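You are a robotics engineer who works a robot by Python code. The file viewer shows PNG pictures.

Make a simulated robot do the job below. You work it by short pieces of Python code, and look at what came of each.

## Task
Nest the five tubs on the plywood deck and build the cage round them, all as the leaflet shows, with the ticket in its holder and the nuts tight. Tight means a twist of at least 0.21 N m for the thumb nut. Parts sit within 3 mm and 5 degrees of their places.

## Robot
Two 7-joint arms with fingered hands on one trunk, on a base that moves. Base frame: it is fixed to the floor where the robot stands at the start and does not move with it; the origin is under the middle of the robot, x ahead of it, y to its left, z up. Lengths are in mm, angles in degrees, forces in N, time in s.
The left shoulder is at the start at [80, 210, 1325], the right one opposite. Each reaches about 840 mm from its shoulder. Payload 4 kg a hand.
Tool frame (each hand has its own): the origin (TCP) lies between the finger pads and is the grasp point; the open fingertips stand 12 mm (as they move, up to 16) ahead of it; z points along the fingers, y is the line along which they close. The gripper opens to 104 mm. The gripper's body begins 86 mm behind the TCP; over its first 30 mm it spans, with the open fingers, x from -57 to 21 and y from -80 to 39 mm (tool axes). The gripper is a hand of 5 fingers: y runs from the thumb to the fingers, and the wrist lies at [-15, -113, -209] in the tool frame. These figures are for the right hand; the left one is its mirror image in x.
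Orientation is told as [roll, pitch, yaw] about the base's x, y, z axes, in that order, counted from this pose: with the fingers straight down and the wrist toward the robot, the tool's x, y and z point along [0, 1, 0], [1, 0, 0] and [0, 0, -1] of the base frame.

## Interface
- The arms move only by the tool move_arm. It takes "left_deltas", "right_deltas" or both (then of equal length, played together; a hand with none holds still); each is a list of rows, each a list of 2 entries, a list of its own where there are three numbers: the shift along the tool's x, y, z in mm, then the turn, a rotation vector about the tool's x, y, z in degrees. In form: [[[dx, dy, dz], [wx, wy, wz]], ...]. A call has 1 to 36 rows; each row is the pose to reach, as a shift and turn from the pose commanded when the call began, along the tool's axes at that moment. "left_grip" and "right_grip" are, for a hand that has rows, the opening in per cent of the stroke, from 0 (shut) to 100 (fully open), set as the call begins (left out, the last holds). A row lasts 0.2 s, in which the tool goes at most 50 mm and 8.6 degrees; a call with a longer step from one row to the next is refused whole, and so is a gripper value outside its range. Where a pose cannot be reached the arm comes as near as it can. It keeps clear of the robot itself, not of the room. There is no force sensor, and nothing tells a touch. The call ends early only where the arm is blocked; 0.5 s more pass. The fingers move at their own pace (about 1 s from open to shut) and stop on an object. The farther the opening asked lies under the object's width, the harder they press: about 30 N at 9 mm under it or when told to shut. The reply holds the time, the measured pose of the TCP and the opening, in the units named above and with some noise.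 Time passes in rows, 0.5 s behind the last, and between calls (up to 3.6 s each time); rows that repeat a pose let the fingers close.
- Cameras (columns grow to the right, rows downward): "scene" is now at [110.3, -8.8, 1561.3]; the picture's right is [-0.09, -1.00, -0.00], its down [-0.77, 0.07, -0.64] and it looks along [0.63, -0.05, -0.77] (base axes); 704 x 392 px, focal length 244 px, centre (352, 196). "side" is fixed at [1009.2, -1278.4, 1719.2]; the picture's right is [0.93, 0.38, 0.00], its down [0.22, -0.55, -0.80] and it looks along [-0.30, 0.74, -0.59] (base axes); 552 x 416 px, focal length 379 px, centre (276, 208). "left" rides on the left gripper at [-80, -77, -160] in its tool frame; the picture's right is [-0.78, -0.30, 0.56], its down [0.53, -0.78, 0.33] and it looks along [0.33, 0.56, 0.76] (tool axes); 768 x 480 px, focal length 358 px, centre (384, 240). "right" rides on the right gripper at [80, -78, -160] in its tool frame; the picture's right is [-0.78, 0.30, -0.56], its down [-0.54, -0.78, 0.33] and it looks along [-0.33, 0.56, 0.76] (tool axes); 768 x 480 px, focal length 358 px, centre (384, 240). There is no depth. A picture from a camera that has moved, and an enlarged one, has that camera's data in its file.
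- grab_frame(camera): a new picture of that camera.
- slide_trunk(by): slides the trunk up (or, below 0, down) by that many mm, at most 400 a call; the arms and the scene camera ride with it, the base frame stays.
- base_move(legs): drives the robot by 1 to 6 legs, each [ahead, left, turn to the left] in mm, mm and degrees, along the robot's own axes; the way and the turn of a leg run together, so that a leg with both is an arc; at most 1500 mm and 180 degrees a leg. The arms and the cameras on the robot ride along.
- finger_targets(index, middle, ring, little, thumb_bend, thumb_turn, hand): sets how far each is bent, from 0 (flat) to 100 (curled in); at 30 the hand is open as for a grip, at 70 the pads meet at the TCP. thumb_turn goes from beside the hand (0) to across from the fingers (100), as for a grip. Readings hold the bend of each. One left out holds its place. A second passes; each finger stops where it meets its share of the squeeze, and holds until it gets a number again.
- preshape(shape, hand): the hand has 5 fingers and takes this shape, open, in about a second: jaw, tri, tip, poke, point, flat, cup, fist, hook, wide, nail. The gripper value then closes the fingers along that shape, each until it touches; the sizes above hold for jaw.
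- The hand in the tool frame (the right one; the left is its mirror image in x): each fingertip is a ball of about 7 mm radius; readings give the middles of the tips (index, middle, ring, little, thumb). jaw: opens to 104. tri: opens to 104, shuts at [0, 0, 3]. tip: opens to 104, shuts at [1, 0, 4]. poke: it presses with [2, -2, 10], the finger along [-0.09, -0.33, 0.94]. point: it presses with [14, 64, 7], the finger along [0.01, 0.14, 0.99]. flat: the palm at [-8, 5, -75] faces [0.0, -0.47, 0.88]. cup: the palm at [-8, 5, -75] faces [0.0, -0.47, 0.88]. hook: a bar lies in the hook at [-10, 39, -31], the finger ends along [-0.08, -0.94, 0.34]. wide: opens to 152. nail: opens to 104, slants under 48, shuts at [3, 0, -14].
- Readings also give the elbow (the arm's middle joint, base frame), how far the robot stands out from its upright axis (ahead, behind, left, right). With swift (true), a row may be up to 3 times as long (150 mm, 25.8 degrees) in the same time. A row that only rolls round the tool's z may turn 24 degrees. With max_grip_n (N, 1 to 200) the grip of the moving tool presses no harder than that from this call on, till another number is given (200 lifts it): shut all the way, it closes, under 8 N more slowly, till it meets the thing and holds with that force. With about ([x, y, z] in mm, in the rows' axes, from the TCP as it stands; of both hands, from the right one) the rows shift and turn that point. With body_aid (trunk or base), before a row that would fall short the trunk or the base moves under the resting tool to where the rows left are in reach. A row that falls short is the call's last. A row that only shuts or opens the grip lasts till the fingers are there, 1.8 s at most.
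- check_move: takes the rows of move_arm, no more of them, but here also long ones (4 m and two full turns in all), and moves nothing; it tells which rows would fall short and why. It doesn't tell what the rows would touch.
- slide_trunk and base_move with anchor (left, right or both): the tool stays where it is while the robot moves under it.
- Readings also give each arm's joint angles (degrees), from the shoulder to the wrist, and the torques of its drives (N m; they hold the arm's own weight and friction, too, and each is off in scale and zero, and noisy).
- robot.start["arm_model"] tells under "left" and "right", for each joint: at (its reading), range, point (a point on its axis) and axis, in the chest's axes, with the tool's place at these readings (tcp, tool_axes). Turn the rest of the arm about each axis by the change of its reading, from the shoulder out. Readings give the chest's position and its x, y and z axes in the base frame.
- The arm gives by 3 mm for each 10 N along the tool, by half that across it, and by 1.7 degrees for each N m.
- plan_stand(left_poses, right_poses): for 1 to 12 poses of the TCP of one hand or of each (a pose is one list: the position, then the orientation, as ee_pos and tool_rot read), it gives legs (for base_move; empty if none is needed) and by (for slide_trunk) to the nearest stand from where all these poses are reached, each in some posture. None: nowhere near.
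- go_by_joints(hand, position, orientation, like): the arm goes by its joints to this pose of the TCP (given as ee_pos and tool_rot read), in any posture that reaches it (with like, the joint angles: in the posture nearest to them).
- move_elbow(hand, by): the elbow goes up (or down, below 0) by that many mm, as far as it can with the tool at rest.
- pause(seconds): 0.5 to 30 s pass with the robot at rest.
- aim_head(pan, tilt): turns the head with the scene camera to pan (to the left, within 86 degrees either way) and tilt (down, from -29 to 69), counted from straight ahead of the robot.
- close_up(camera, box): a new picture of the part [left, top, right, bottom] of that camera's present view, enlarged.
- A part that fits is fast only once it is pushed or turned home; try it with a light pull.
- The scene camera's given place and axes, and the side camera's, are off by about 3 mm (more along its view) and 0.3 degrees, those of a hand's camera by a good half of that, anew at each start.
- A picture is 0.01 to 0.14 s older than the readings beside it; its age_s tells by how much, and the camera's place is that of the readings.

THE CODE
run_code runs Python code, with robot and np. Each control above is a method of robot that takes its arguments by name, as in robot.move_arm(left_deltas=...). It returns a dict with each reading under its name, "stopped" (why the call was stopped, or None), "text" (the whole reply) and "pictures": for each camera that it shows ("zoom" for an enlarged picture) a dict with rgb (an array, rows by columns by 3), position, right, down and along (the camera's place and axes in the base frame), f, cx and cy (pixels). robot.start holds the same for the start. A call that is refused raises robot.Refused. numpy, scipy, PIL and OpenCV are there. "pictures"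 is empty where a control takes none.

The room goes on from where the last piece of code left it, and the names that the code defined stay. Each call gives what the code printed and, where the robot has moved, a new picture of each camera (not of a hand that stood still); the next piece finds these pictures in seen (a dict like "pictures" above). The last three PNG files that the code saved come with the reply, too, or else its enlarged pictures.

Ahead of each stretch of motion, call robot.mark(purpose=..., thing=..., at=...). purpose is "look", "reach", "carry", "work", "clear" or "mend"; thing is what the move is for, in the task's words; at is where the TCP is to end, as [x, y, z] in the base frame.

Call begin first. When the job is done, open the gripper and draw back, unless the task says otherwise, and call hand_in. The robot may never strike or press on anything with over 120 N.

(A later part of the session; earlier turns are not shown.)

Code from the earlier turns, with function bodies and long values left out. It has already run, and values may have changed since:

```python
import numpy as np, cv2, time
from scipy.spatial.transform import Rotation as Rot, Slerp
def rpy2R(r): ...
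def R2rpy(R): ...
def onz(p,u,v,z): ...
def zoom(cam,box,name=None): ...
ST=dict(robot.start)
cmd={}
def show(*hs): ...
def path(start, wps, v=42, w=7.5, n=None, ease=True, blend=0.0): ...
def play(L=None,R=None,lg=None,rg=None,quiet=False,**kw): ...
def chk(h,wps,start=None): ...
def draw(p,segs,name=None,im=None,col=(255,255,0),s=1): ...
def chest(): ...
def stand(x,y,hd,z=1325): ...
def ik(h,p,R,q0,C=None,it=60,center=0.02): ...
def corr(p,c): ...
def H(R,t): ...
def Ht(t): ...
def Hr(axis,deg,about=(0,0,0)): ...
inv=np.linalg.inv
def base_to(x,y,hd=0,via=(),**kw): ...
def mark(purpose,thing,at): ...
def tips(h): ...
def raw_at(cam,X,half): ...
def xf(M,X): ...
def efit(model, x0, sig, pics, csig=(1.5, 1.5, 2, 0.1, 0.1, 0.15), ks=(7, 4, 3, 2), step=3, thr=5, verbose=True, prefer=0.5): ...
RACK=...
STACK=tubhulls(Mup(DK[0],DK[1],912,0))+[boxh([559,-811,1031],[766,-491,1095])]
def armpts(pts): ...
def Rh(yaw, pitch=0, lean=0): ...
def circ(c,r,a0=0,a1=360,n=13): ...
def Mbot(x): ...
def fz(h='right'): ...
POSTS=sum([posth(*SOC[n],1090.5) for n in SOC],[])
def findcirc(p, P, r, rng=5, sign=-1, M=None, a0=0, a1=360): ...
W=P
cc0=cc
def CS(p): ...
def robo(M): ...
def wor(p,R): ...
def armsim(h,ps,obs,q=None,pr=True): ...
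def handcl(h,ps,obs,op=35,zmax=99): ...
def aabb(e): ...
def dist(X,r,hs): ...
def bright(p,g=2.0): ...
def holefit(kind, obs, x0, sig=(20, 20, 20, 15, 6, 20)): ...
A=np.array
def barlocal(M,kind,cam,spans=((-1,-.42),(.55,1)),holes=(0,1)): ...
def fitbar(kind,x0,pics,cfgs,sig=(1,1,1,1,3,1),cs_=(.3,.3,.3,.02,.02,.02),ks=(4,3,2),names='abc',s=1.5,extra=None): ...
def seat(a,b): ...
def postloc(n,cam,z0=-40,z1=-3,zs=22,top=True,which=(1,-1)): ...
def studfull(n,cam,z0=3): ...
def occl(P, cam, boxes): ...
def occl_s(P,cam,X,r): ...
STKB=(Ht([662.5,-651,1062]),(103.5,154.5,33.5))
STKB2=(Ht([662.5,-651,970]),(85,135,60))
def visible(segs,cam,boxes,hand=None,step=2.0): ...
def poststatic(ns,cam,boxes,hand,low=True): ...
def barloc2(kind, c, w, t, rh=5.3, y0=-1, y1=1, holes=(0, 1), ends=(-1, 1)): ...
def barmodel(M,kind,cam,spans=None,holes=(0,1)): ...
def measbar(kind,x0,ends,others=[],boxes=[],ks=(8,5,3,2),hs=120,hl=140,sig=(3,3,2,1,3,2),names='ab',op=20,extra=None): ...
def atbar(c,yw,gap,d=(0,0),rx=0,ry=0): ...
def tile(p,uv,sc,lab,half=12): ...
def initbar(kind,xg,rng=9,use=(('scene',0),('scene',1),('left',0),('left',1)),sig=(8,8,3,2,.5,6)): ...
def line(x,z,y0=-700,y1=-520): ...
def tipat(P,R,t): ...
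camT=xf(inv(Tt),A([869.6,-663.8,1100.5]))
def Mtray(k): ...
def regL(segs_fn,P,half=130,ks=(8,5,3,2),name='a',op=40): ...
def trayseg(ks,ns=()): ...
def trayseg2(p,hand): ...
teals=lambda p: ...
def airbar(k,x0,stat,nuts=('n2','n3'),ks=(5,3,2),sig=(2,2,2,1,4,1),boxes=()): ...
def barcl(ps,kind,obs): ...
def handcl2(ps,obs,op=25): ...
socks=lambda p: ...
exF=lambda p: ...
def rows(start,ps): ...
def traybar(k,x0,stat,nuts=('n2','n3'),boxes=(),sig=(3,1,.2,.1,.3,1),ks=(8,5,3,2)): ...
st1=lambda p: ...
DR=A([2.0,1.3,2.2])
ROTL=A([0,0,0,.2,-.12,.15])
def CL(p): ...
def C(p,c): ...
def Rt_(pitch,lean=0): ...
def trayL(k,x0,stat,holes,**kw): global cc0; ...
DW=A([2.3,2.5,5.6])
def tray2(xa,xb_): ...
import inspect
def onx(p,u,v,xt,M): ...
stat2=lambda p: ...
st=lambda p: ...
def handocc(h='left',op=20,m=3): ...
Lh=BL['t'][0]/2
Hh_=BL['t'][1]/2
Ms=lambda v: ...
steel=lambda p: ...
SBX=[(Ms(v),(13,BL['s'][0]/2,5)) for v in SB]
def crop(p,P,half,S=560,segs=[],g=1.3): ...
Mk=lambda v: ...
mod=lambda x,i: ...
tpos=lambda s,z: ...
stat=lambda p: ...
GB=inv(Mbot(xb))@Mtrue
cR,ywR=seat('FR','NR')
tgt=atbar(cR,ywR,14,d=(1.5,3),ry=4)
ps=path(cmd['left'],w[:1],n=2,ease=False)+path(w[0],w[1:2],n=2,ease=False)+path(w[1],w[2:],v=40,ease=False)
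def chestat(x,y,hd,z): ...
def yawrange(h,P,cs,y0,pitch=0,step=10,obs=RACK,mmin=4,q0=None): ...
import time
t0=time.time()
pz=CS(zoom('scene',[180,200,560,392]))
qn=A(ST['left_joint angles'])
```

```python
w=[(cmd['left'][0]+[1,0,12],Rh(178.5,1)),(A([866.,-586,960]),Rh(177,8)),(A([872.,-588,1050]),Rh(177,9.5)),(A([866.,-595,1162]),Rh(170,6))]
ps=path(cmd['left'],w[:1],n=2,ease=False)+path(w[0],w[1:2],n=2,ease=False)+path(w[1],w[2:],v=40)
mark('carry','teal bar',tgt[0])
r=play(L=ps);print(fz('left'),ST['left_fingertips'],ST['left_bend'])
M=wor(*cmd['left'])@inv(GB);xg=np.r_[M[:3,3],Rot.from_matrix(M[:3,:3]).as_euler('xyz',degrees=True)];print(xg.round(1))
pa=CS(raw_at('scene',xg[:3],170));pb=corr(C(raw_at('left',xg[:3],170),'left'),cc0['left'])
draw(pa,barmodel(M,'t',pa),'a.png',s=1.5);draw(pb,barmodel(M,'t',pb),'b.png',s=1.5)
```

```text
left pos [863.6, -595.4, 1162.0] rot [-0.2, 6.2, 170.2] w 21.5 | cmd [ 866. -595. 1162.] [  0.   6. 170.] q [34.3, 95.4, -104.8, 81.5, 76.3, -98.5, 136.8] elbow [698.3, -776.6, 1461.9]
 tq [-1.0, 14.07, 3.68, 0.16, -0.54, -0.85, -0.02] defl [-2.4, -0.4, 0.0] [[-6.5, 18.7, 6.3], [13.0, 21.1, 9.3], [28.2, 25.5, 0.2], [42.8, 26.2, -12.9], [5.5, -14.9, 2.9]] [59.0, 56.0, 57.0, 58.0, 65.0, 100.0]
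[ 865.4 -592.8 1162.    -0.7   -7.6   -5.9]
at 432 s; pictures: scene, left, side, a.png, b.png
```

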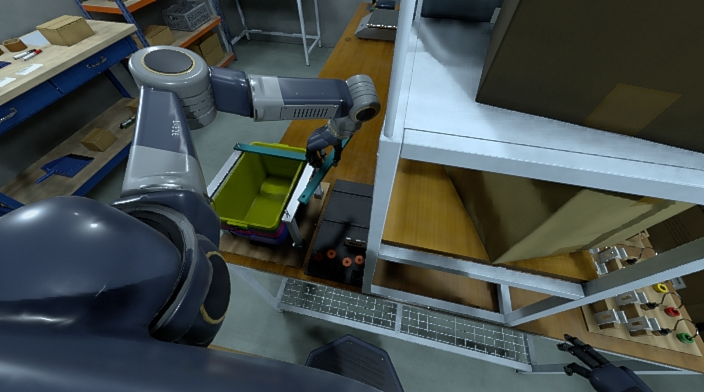

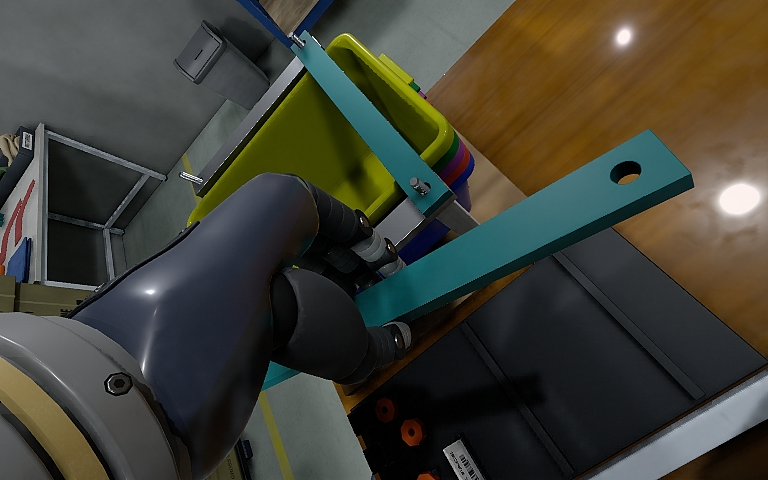

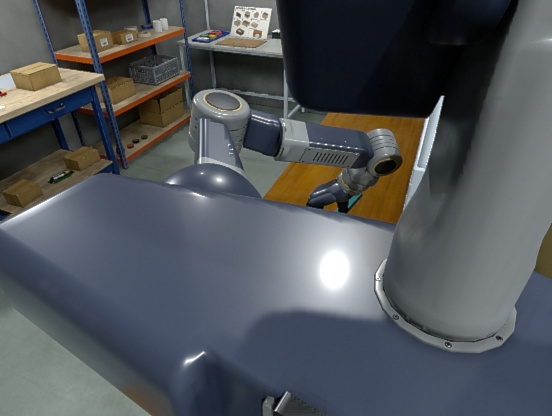

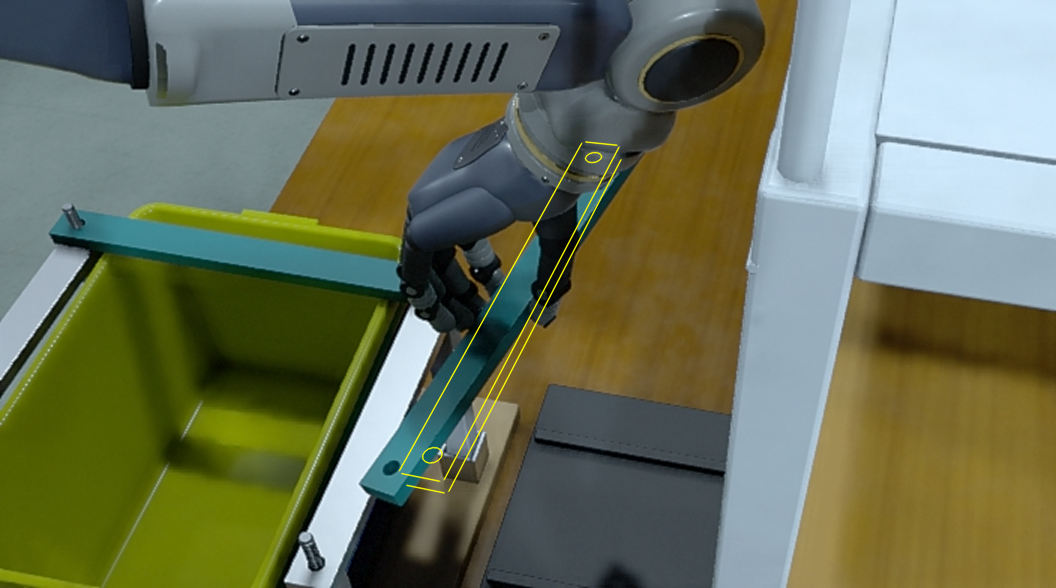

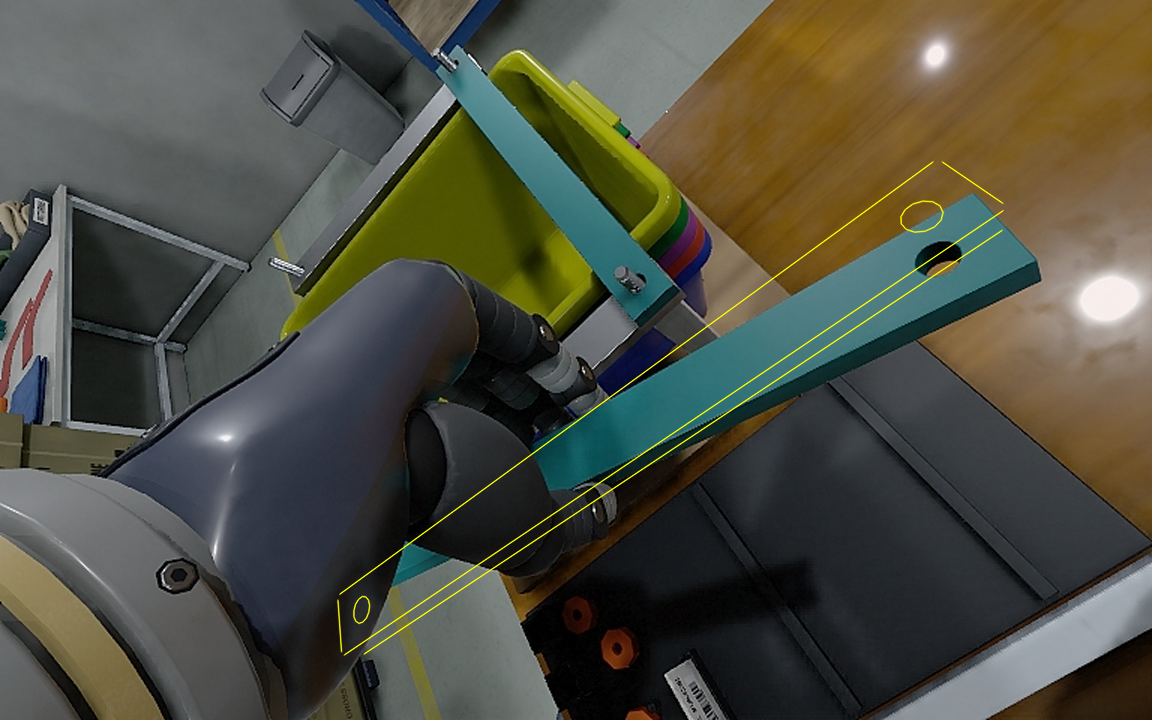

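```python
obs=[(pa,A([0,-Hh_,5]),A([391,468])/1.5),(pb,A([0,Hh_,5]),A([938,258])/1.5),(pb,A([-13,Lh,5]),A([975,193])/1.5),(pb,A([13,Lh,5]),A([1038,262])/1.5),(pb,A([13,Lh,-5]),A([1040,281])/1.5),(pa,A([-13,-Lh,5]),A([361,483])/1.5),(pa,A([13,-Lh,-5]),A([400,506])/1.5)]
x1=holefit('t',obs,xg,sig=(3,3,3,5,10,8));print(x1.round(1))
TL=A([662.2,-545.4,1105.7,0,0,-90.2])
stat2=lambda p:sum([studfull(k,p,22) for k in('FL','NL')],[])+studfull('FR',p,12)+barmodel(Mbot(TL),'t',p)
xb=airbar('t',x1,stat2,nuts=('n0','n1'),sig=(2,2,2,1,4,1),ks=(5,3,2))
```

```text
[ 0.9 -0.6  1.1  0.7 -1.3  0.3 -0.1 -1.2  0.9  0.2 -4.1 -0.   2.6  0.9 -1.2 -1.8 -0.8  1.3 -0.5 -1.4]
[ 861.9 -598.  1159.6    5.9  -13.   -16.9]
n [228, 351] of [313, 439] med px 0.20 cam [[0.28, 0.65, -0.18, -0.02, 0.01, 0.04], [0.1, -1.06, 0.32, -0.21, -0.02, -0.15]]
[ 861.6 -598.2 1160.     6.8  -13.7  -17.2] [0.4 0.4 0.8 0.3 0.6 0.2]
true tcp minus cmd [-1.6  0.9  3.3]
tips in bar [[-17.3, 9.0, 0.1], [-17.6, -10.9, -0.9], [-18.9, -25.5, 10.0], [-16.0, -38.7, 24.2], [17.7, 1.2, -0.3]]
at 432 s; pictures: a.png, b.png
```

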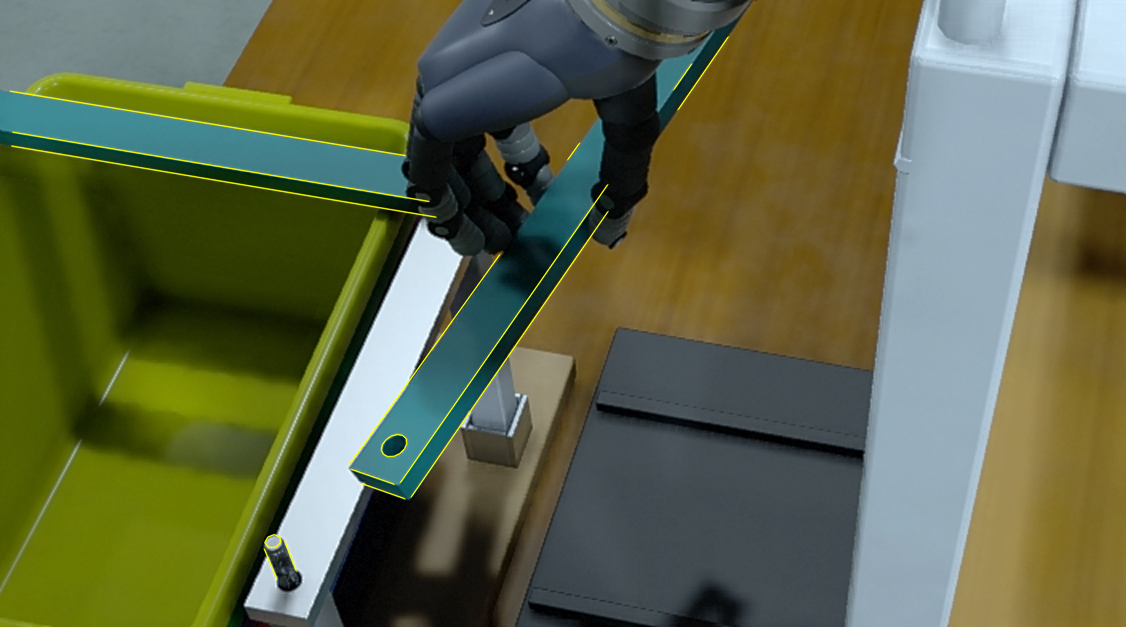

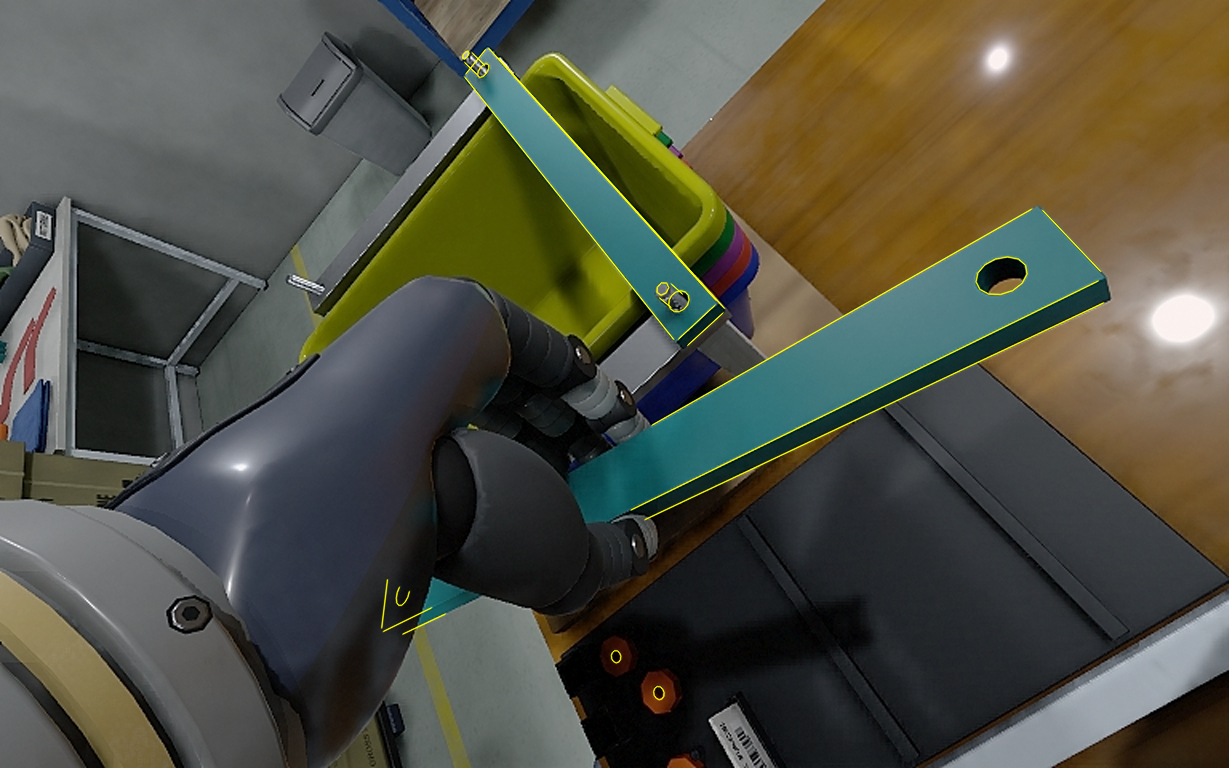

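```python
Mtrue=wor(*cmd['left'])
GB=inv(Mbot(xb))@Mtrue
mid=robo(Mbot(A([872.,-690,1163,0,0,-48]))@GB);print(mid[0],R2rpy(mid[1]))
ps=path(cmd['left'],[mid],w=6.5,v=30)
armsim('left',ps,RACK+STACK);print(handcl('left',ps,RACK),barcl(ps,'t',RACK),barcl(ps,'t',POSTS))
r=chk('left',ps)
```

```text
[ 880.  -691.8 1162.8] [  5.1  -8.4 138.3]
[(16, 45), (15, 44), (15, 45), (14, 47), (13, 38), (12, 11), (11, 1)] [  31.   98. -112.  111.   63. -104.  137.] elbow [ 713. -774. 1473.] wrist [ 991. -782. 1359.]
[44, 44, 44, 46, 37, 11, 1] [95, 81, 68, 56, 44, 34, 30] [25, 16, 16, 20, 24, 28, 30]
every row is in reach
left fingertips at the last pose, as now bent (base frame): [[867.0, -675.0, 1160.0], [853.0, -688.0, 1158.0], [842.0, -697.0, 1170.0], [833.0, -709.0, 1183.0], [885.0, -707.0, 1160.0]]
at 432 s; pictures: scene, side
```

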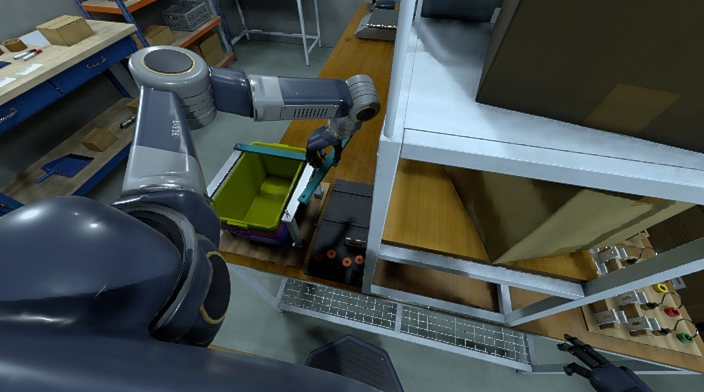

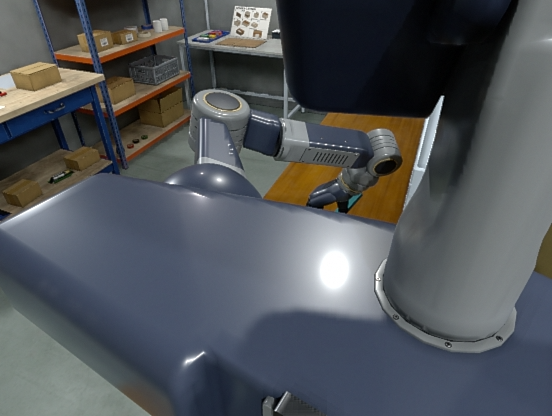

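```python
mid=robo(Mbot(A([850.,-660,1165,0,0,-48]))@GB)
ps=path(cmd['left'],[mid],w=6.5,v=30)
armsim('left',ps,RACK+STACK);print(barcl(ps,'t',RACK),barcl(ps,'t',POSTS))
r=play(L=ps)
old=(cmd['left'],A(ST['left_ee_pos']),A(ST['robot x, y, heading']))
r=base_to(800,-1185,80.4);show();print(ST['left_fingertips'],ST['chest position'])
```

```text
[(16, 46), (16, 47), (15, 48), (15, 51), (14, 55), (14, 46), (13, 38)] [  36.   96. -110.  107.   58. -102.  129.] elbow [ 688. -785. 1464.] wrist [ 969. -752. 1361.]
[97, 87, 77, 69, 61, 54, 52] [26, 20, 19, 22, 28, 34, 36]
left pos [856.2, -664.4, 1167.1] rot [5.1, -8.4, 138.2] w 21.5 | cmd [ 858.  -661.8 1164.8] [  5.1  -8.4 138.3] q [35.3, 101.0, -114.3, 108.5, 61.9, -97.6, 132.2] elbow [696.7, -784.2, 1490.1]
[[np.float64(-64.8), np.float64(223.8), 0.0]] -> [800.1, -1183.5, 80.2] stopped None
left pos [624.3, -688.2, 1166.4] rot [5.1, -8.3, 138.2] w 21.5 | cmd [ 624.3 -688.2 1166.4] [  5.1  -8.3 138.2] q [38.2, 101.7, -114.4, 111.7, 61.1, -96.8, 133.1] elbow [450.5, -818.7, 1493.0]
right pos [1280.0, -996.5, 1000.5] rot [-9.7, 0.3, 120.6] w 46.0 | cmd [1280.  -996.5 1000.5] [ -9.7   0.3 120.6] q [109.0, 92.0, -144.0, 99.5, 161.7, -19.7, -124.5] elbow [1276.1, -1293.7, 1454.4]
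[[-6.5, 18.7, 6.3], [13.0, 21.1, 9.3], [28.2, 25.5, 0.2], [42.8, 26.2, -12.9], [5.5, -14.9, 2.9]] [814.7, -1169.5, 1428.2]
at 436 s; pictures: scene, right, left, side
```

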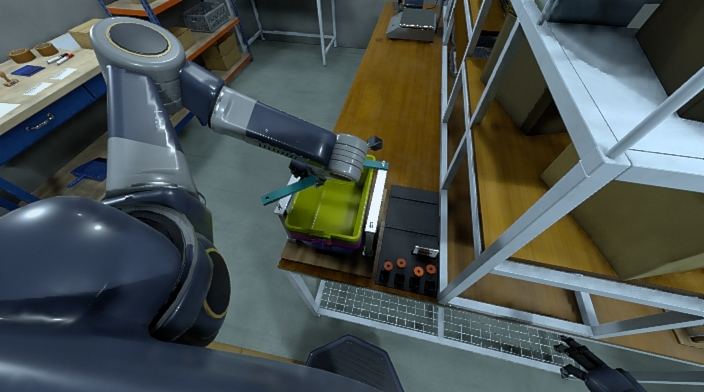

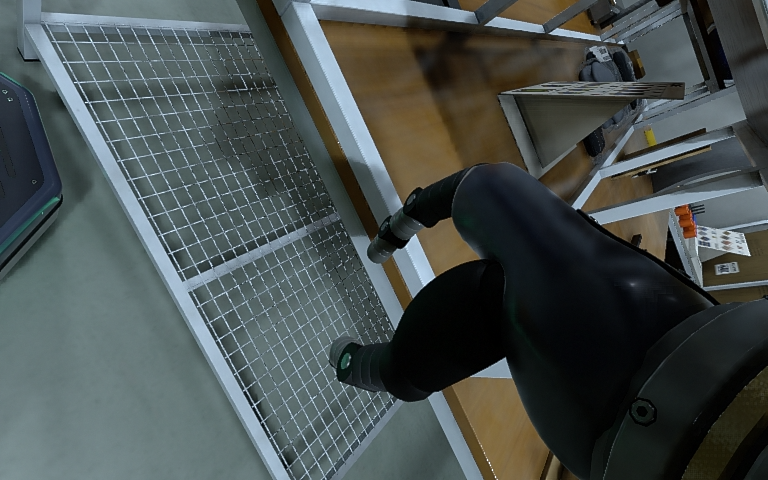

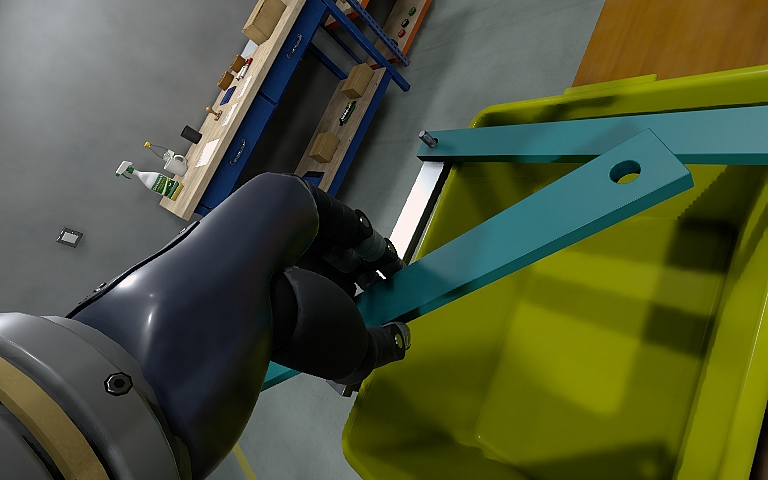

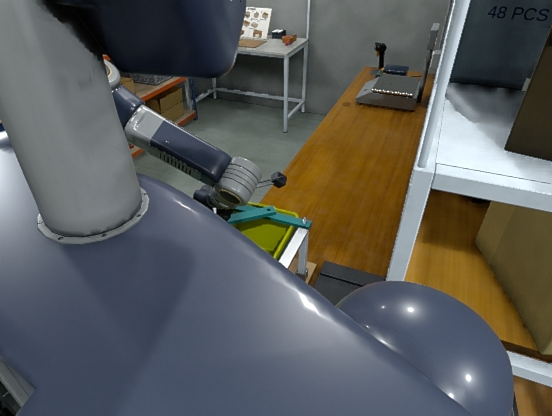

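```python
print(ST['chest axes'],ST['trunk travel left (down, up)'],list(W.keys()),cc0)
pa=CS(raw_at('scene',[770,-700,1000],260))
TLm=lambda p:barmodel(Mbot(TL),'t',p)
def statics(p): return socks(p)+sum([studfull(k,p,22) for k in('FL','NL')],[])+sum([studfull(k,p,12) for k in('FR','NR')],[])+steel(p)+TLm(p)+[circ(W[n],4.4,0,360,12) for n in('n0','n1','n2','n3')]
draw(bright(pa,1.3),statics(pa),'a.png',s=1.8)
```

```text
[[0.1703, 0.9853, -0.0109], [-0.9853, 0.1704, 0.0086], [0.0103, 0.0093, 0.9999]] [-802.0, 38.0] ['t10', 't11', 't20', 't21', 's10', 's11', 's20', 's21', 'n0', 'n1', 'n2', 'n3', 'NL', 'NR', 'FL', 'FR'] {'scene': array([ 4.3, -1.1, -3. , -0.1,  0.1,  0.1]), 'left': array([0., 0., 0., 0., 0., 0.]), 'side': array([0., 0., 0., 0., 0., 0.])}
at 436 s; pictures: a.png
```

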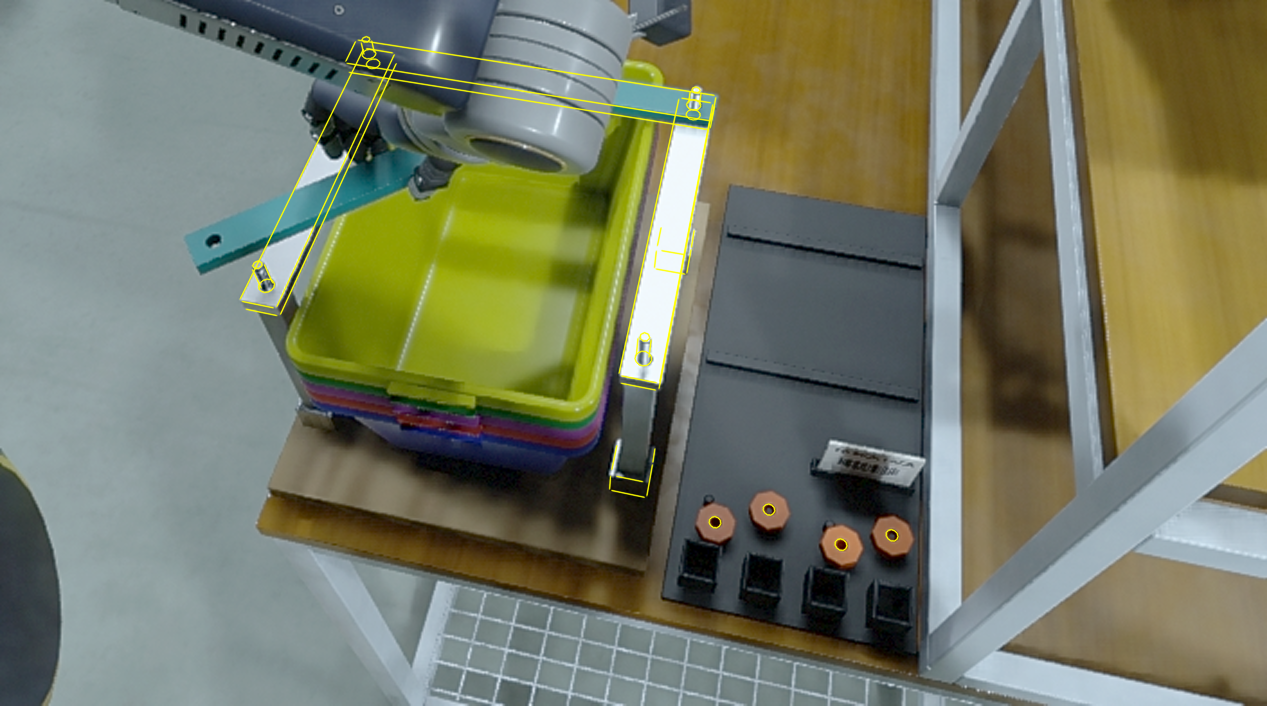

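```python
print('old edge',onz(pz,80/1.6,487/1.6,3).round(),onz(pz,280/1.6,519/1.6,3).round())
pn=CS(zoom('scene',[130,280,330,392]));draw(bright(pn,1.2),[A([onz(pz,80/1.6,487/1.6,3),onz(pz,280/1.6,519/1.6,3)])],'b.png',s=1.3)
M=wor(*cmd['left'])@inv(GB);hand=handocc();bx=[(M,(18,Lh+5,10)),STKB,STKB2]
TLB=(Mbot(TL),(13,Lh,5))
def statvis(p,bx,hand):
    return visible(socks(p),p,bx+SBX+[TLB,(Ht([*W['FR'][:2],1010]),(9.6,9.6,80))],hand)+visible(sum([studfull(k,p,22) for k in('FL','NL')],[])+sum([studfull(k,p,12) for k in('FR','NR')],[])+TLm(p)+[circ(W[n],4.4,0,360,12) for n in('n0','n1','n2','n3')],p,bx,hand)+visible(steel(p),p,bx+[TLB],hand)
ex=statvis(pa,bx,hand)
x,pp,sd=efit(lambda x,i:ex,[0.],[1.],[pa],csig=(2,2,2,.1,.1,.15),ks=(4,3,2),step=3)
draw(bright(pp[0],1.3),ex,'a.png',s=1.8)
def ccfrom(p_raw,q):
    A0=np.c_[p_raw['right'],p_raw['down'],p_raw['along']];B=np.c_[q['right'],q['down'],q['along']]
    return np.r_[A0.T@(q['position']-p_raw['position']),np.degrees(Rot.from_matrix(A0.T@B).as_rotvec())]
print(cc0['scene'].round(2),ccfrom(pa,pp[0]).round(2))
```

```text
old edge [  177. -1102.     3.] [  581. -1067.     3.]
n [458] of [585] med px 0.13 cam [[-0.88, -0.31, 0.87, -0.04, -0.01, -0.08]]
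[ 4.3 -1.1 -3.  -0.1  0.1  0.1] [-0.9 -0.3  0.9 -0.  -0.  -0.1]
at 436 s; pictures: b.png, a.png
```

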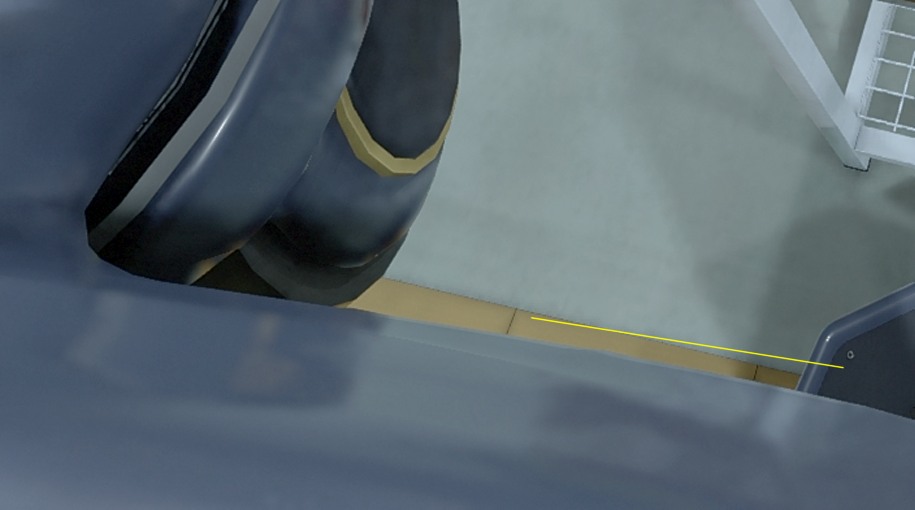

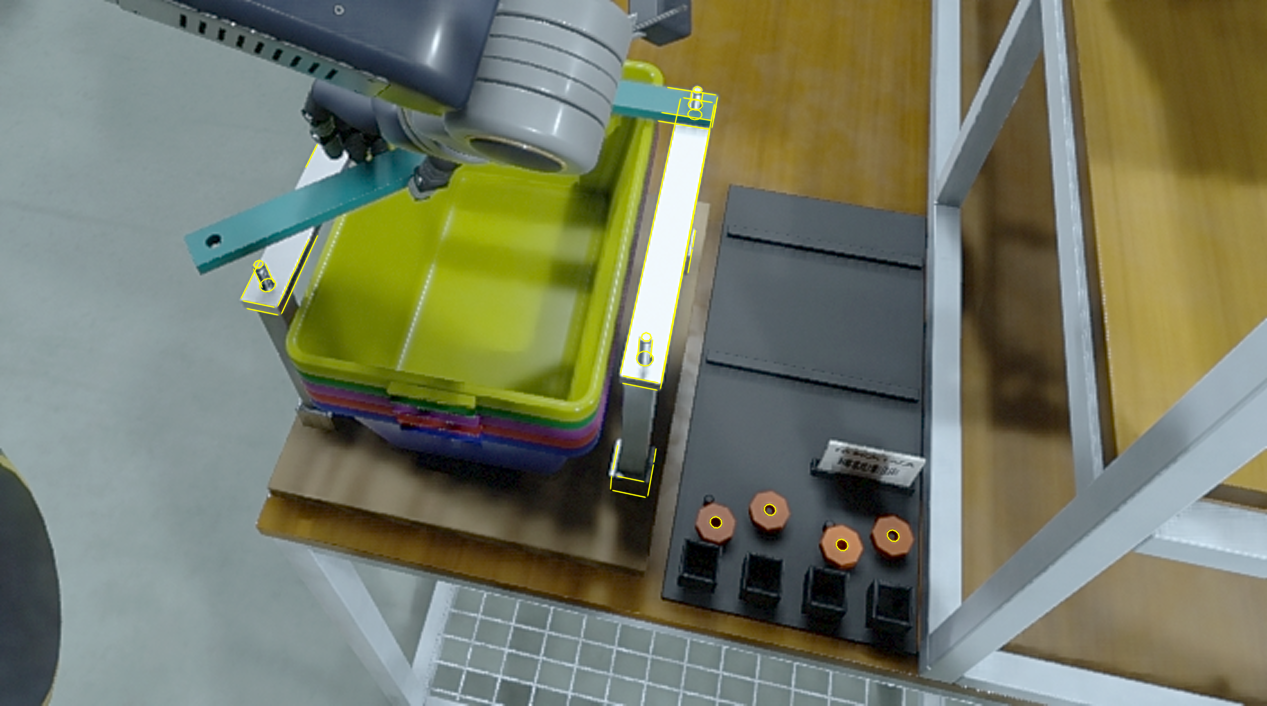

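```python
cc0['scene']=cc0['scene']+ccfrom(pa,pp[0])
M=wor(*cmd['left'])@inv(GB);xg=np.r_[M[:3,3],Rot.from_matrix(M[:3,:3]).as_euler('xyz',degrees=True)];print(xg.round(1))
pa=CS(raw_at('scene',xg[:3],170));pb=corr(C(raw_at('left',xg[:3],170),'left'),cc0['left'])
P=xf(M,A([0,-Hh_,5]));p=CS(raw_at('scene',P,30));uv,s=findcirc(p,P,5.1,rng=9,sign=-1,M=M);print('near hole',onz(p,*uv,P[2]).round(1),P.round(1))
tgt=atbar(cR,ywR,9);print(tgt[0],R2rpy(tgt[1]))
ps=path(cmd['left'],[(tgt[0]+[-2,3,12],tgt[1])],w=7.5);ps+=path(ps[-1],[tgt],n=2,ease=False)
armsim('left',ps,RACK+STACK);print(barcl(ps,'t',POSTS));r=chk('left',ps+[(tgt[0]-[0,0,36],tgt[1])])
draw(pa,barmodel(M,'t',pa),'a.png',s=1.5);draw(pb,barmodel(M,'t',pb)+TLm(pb),'b.png',s=1.5)
```

```text
[ 616.3 -686.4 1166.6    0.    -0.1  -48.1]
near hole [ 525.9 -772.  1171.6] [ 522.4 -770.7 1171.6]
[ 667.4 -765.3 1140.7] [ 5.1 -8.4 96.2]
[(16, 220), (16, 218), (17, 217), (18, 217), (16, 219), (12, 222), (11, 223), (11, 218), (12, 213)] [  57.   77. -117.  135.   17.  -94.  101.] elbow [ 391. -870. 1374.] wrist [ 689. -904. 1337.]
[32, 30, 28, 25, 23, 21, 20, 14, 8]
every row is in reach
left fingertips at the last pose, as now bent (base frame): [[672.0, -746.0, 1101.0], [652.0, -746.0, 1099.0], [638.0, -745.0, 1111.0], [623.0, -748.0, 1124.0], [663.0, -781.0, 1100.0]]
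at 436 s; pictures: scene, side, a.png, b.png
```

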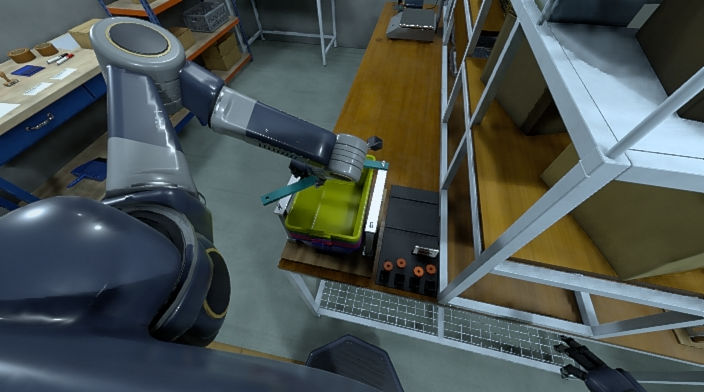

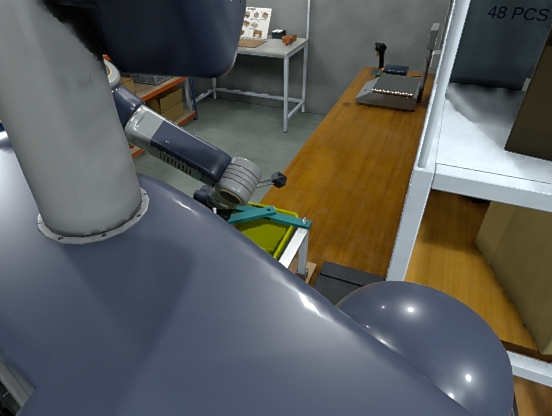

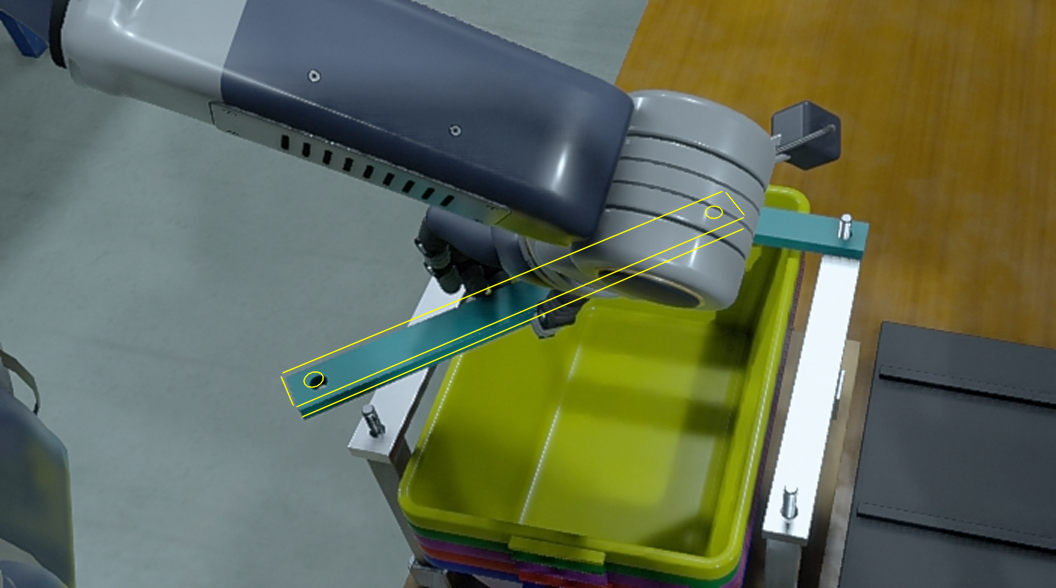

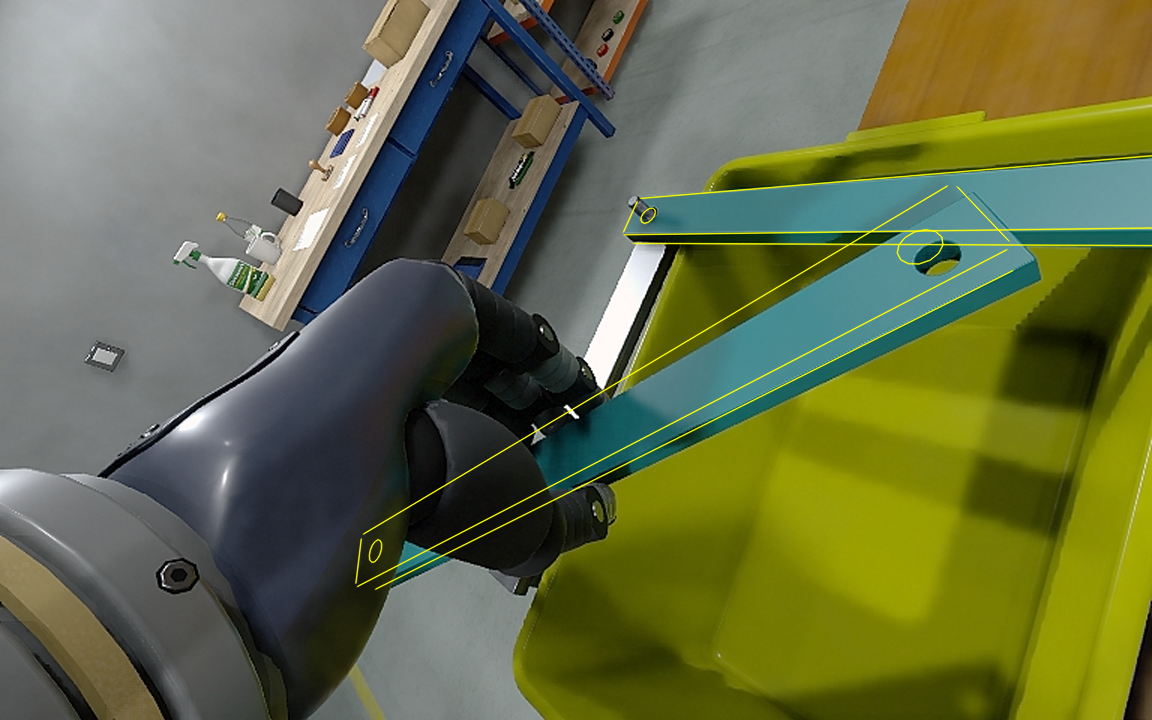

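```python
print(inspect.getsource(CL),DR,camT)
tgt=atbar(cR,ywR,10,d=(-2,1.5))
ps=path(cmd['left'],[(tgt[0]+[-2,3,11],tgt[1])],w=7.5);ps+=path(ps[-1],[tgt],n=2,ease=False)
mark('carry','teal bar',tgt[0])
r=play(L=ps);print(fz('left'),ST['left_fingertips'],ST['chest axes'][2])
xg=np.r_[cR[0],cR[1],cR[2]+15,0,0,ywR];M=Mbot(xg)
pa=CS(raw_at('scene',xg[:3],150));pb=corr(C(raw_at('left',xg[:3],170),'left'),cc0['left'])
st=lambda p:sum([studfull(k,p,12) for k in('FL','FR','NL','NR')],[])
draw(pa,barmodel(M,'t',pa)+st(pa),'a.png',s=1.6);draw(pb,barmodel(M,'t',pb)+st(pb)+TLm(pb),'b.png',s=1.5)
```

```text
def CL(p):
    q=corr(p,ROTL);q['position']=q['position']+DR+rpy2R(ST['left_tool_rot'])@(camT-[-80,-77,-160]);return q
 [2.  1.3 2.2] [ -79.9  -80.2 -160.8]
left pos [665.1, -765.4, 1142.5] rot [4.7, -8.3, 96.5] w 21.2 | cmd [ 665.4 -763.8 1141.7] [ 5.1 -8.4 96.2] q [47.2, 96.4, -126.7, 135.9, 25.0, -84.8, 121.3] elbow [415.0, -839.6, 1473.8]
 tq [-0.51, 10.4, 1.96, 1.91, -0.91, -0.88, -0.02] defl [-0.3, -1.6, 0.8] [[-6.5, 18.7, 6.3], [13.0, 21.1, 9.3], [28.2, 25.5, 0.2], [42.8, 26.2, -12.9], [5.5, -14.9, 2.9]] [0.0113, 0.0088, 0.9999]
at 439 s; pictures: scene, left, side, a.png, b.png
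```

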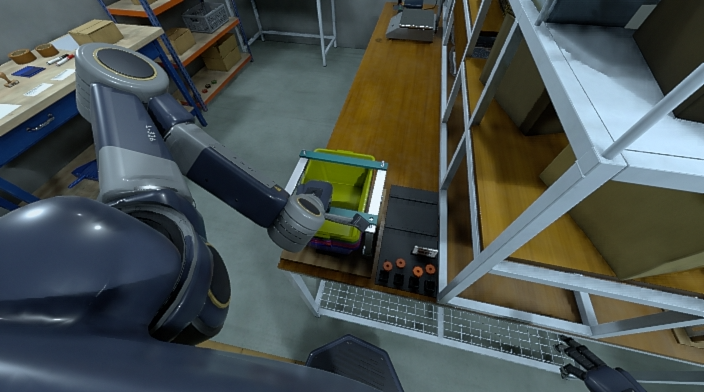

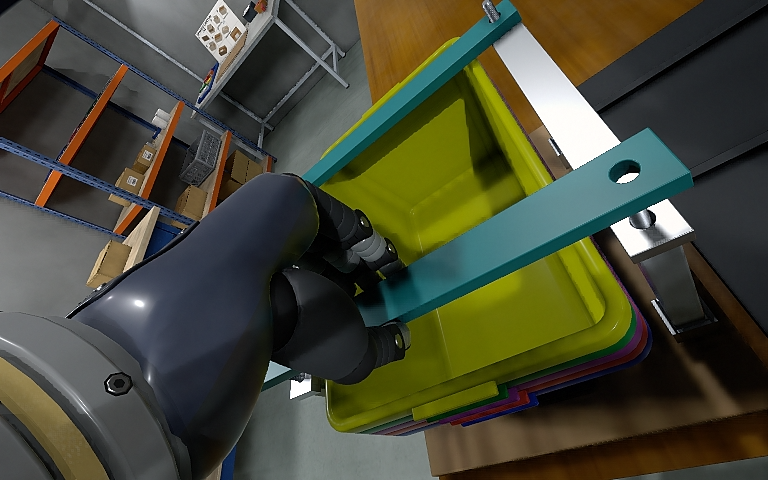

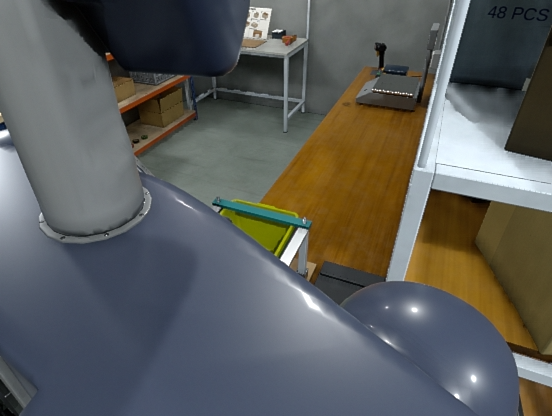

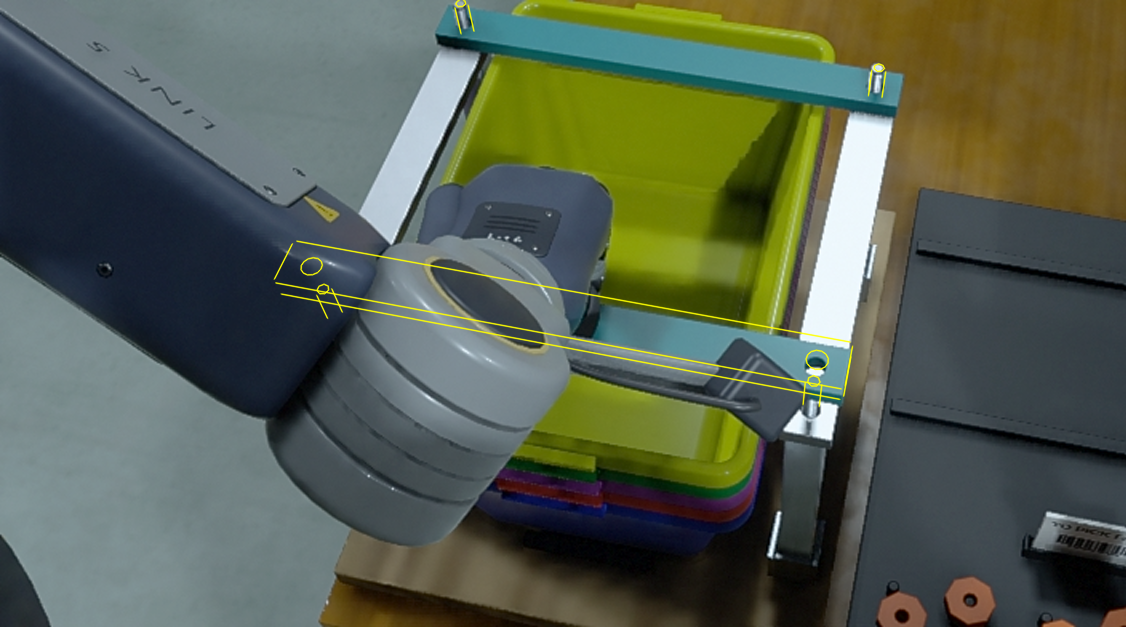

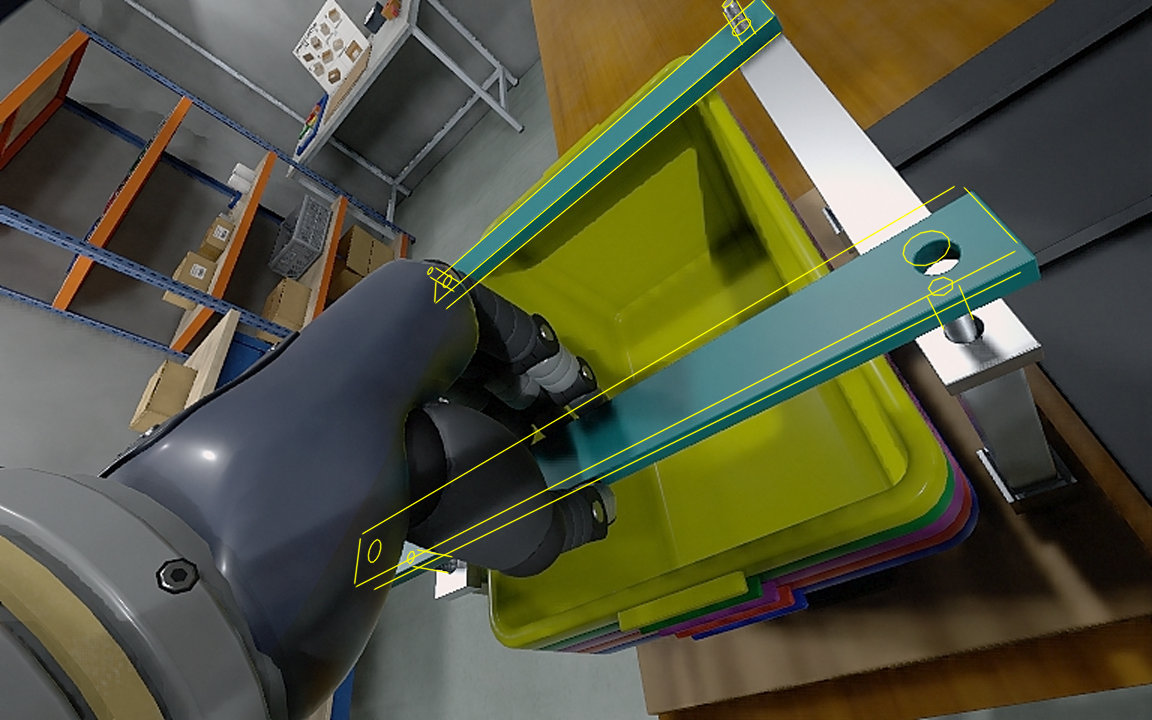

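```python
def camM(p): return H(np.c_[p['right'],p['down'],p['along']],p['position'])
# camera-in-tool from the present raw picture, to rebuild the earlier camera pose
praw=robot.grab_frame(camera='left')['pictures']['left'];Rt0=rpy2R(ST['left_tool_rot'])
ax_t=np.c_[[-0.78,-0.30,0.56],[0.53,-0.78,0.33],[0.33,0.56,0.76]]
Rct=Rt0.T@np.c_[praw['right'],praw['down'],praw['along']];print(Rct.round(3))
Re=rpy2R([-0.2,6.2,170.2]);pe={'position':A([863.6,-595.4,1162.0])+Re@A([-80,-77,-160.])};pe['right'],pe['down'],pe['along']=(Re@Rct).T
q=corr(pe,ROTL);q['position']=q['position']+DR+Re@(camT-[-80,-77,-160]);q=corr(q,A([0.1,-1.06,0.32,-0.21,-0.02,-0.15]))
BinC=inv(camM(q))@Mbot(xb)
def pose6(M): return np.r_[M[:3,3],Rot.from_matrix(M[:3,:3]).as_euler('xyz',degrees=True)]
def measbar2(x0,ends,ks=(6,4,3,2),sig=(2,2,2,.3,.6,.25),hs=170):
    c=(W[ends[0]]+W[ends[1]])/2;pics=[CS(raw_at('scene',c+[0,90,0],hs)),C(robot.grab_frame(camera='left')['pictures']['left'],'left')]
    hand=handocc(op=20);hs_=(np.vstack([hand[0],xf(wor(*cmd['left']),A([[-80,-77,-160.],[-55,-80,-165],[-30,-85,-170]]))]),np.r_[hand[1],24,12,12])
    for it in range(2):
        M=Mbot(x0);bx=[(M,(14,Lh+1,6)),STKB,STKB2]
        loc=[[xf(inv(M),S) for S in visible(barmodel(M,'t',p),p,[STKB],h_)] for p,h_ in zip(pics,(hs_,hand))]
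        ex=[statvis(p,bx,h_) for p,h_ in zip(pics,(hs_,hand))]
        mod=lambda x,i:[xf(Mbot(x),S) for S in loc[i]]+ex[i]
        x0,pics,sd=efit(mod,x0,sig,pics,csig=[(1,1,1,.04,.04,.08),(2,2,2,.3,.3,.3)],ks=ks if it==0 else (3,2),step=4)
    for i,n in enumerate('ab'): draw(pics[i],mod(x0,i),n+'.png',s=1.7)
    for nm,M in(('fit',Mbot(x0)),('prior',camM(pics[1])@BinC)):
        print(nm,[(n,(xf(M,np.array([0,s*Hh_,-5.]))-W[n]).round(1).tolist()) for s,n in zip((1,-1),ends)],pose6(M).round(2).tolist())
    print('sd',sd.round(2).tolist());return x0,pics
x1=pose6(camM(C(praw,'left'))@BinC);print(x1.round(1))
xb1,pics=measbar2(x1,('FR','NR'))
```

```text
[[-0.8  0.5  0.3]
 [-0.3 -0.8  0.6]
 [ 0.6  0.3  0.8]]
[ 662.2 -759.7 1141.3    0.1    0.2  -90.2]
n [463, 392] of [590, 534] med px 0.18 cam [[0.58, -0.18, 0.15, -0.01, -0.0, 0.0], [-0.61, -1.01, 0.16, -0.24, 0.11, -0.09]]
n [469, 387] of [592, 530] med px 0.18 cam [[0.15, -0.12, 0.06, -0.01, -0.01, -0.0], [-0.09, -0.18, -0.17, -0.04, -0.0, 0.02]]
fit [('FR', [1.1, -3.3, 10.2]), ('NR', [0.0, -3.2, 8.7])] [662.14, -759.61, 1141.36, 0.34, -0.48, -90.06]
prior [('FR', [1.1, -3.3, 10.2]), ('NR', [0.1, -3.2, 9.4])] [662.17, -759.63, 1141.72, 0.17, -0.02, -90.05]
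sd [0.23, 0.54, 0.87, 0.24, 0.46, 0.15]
at 439 s; pictures: a.png, b.png
```

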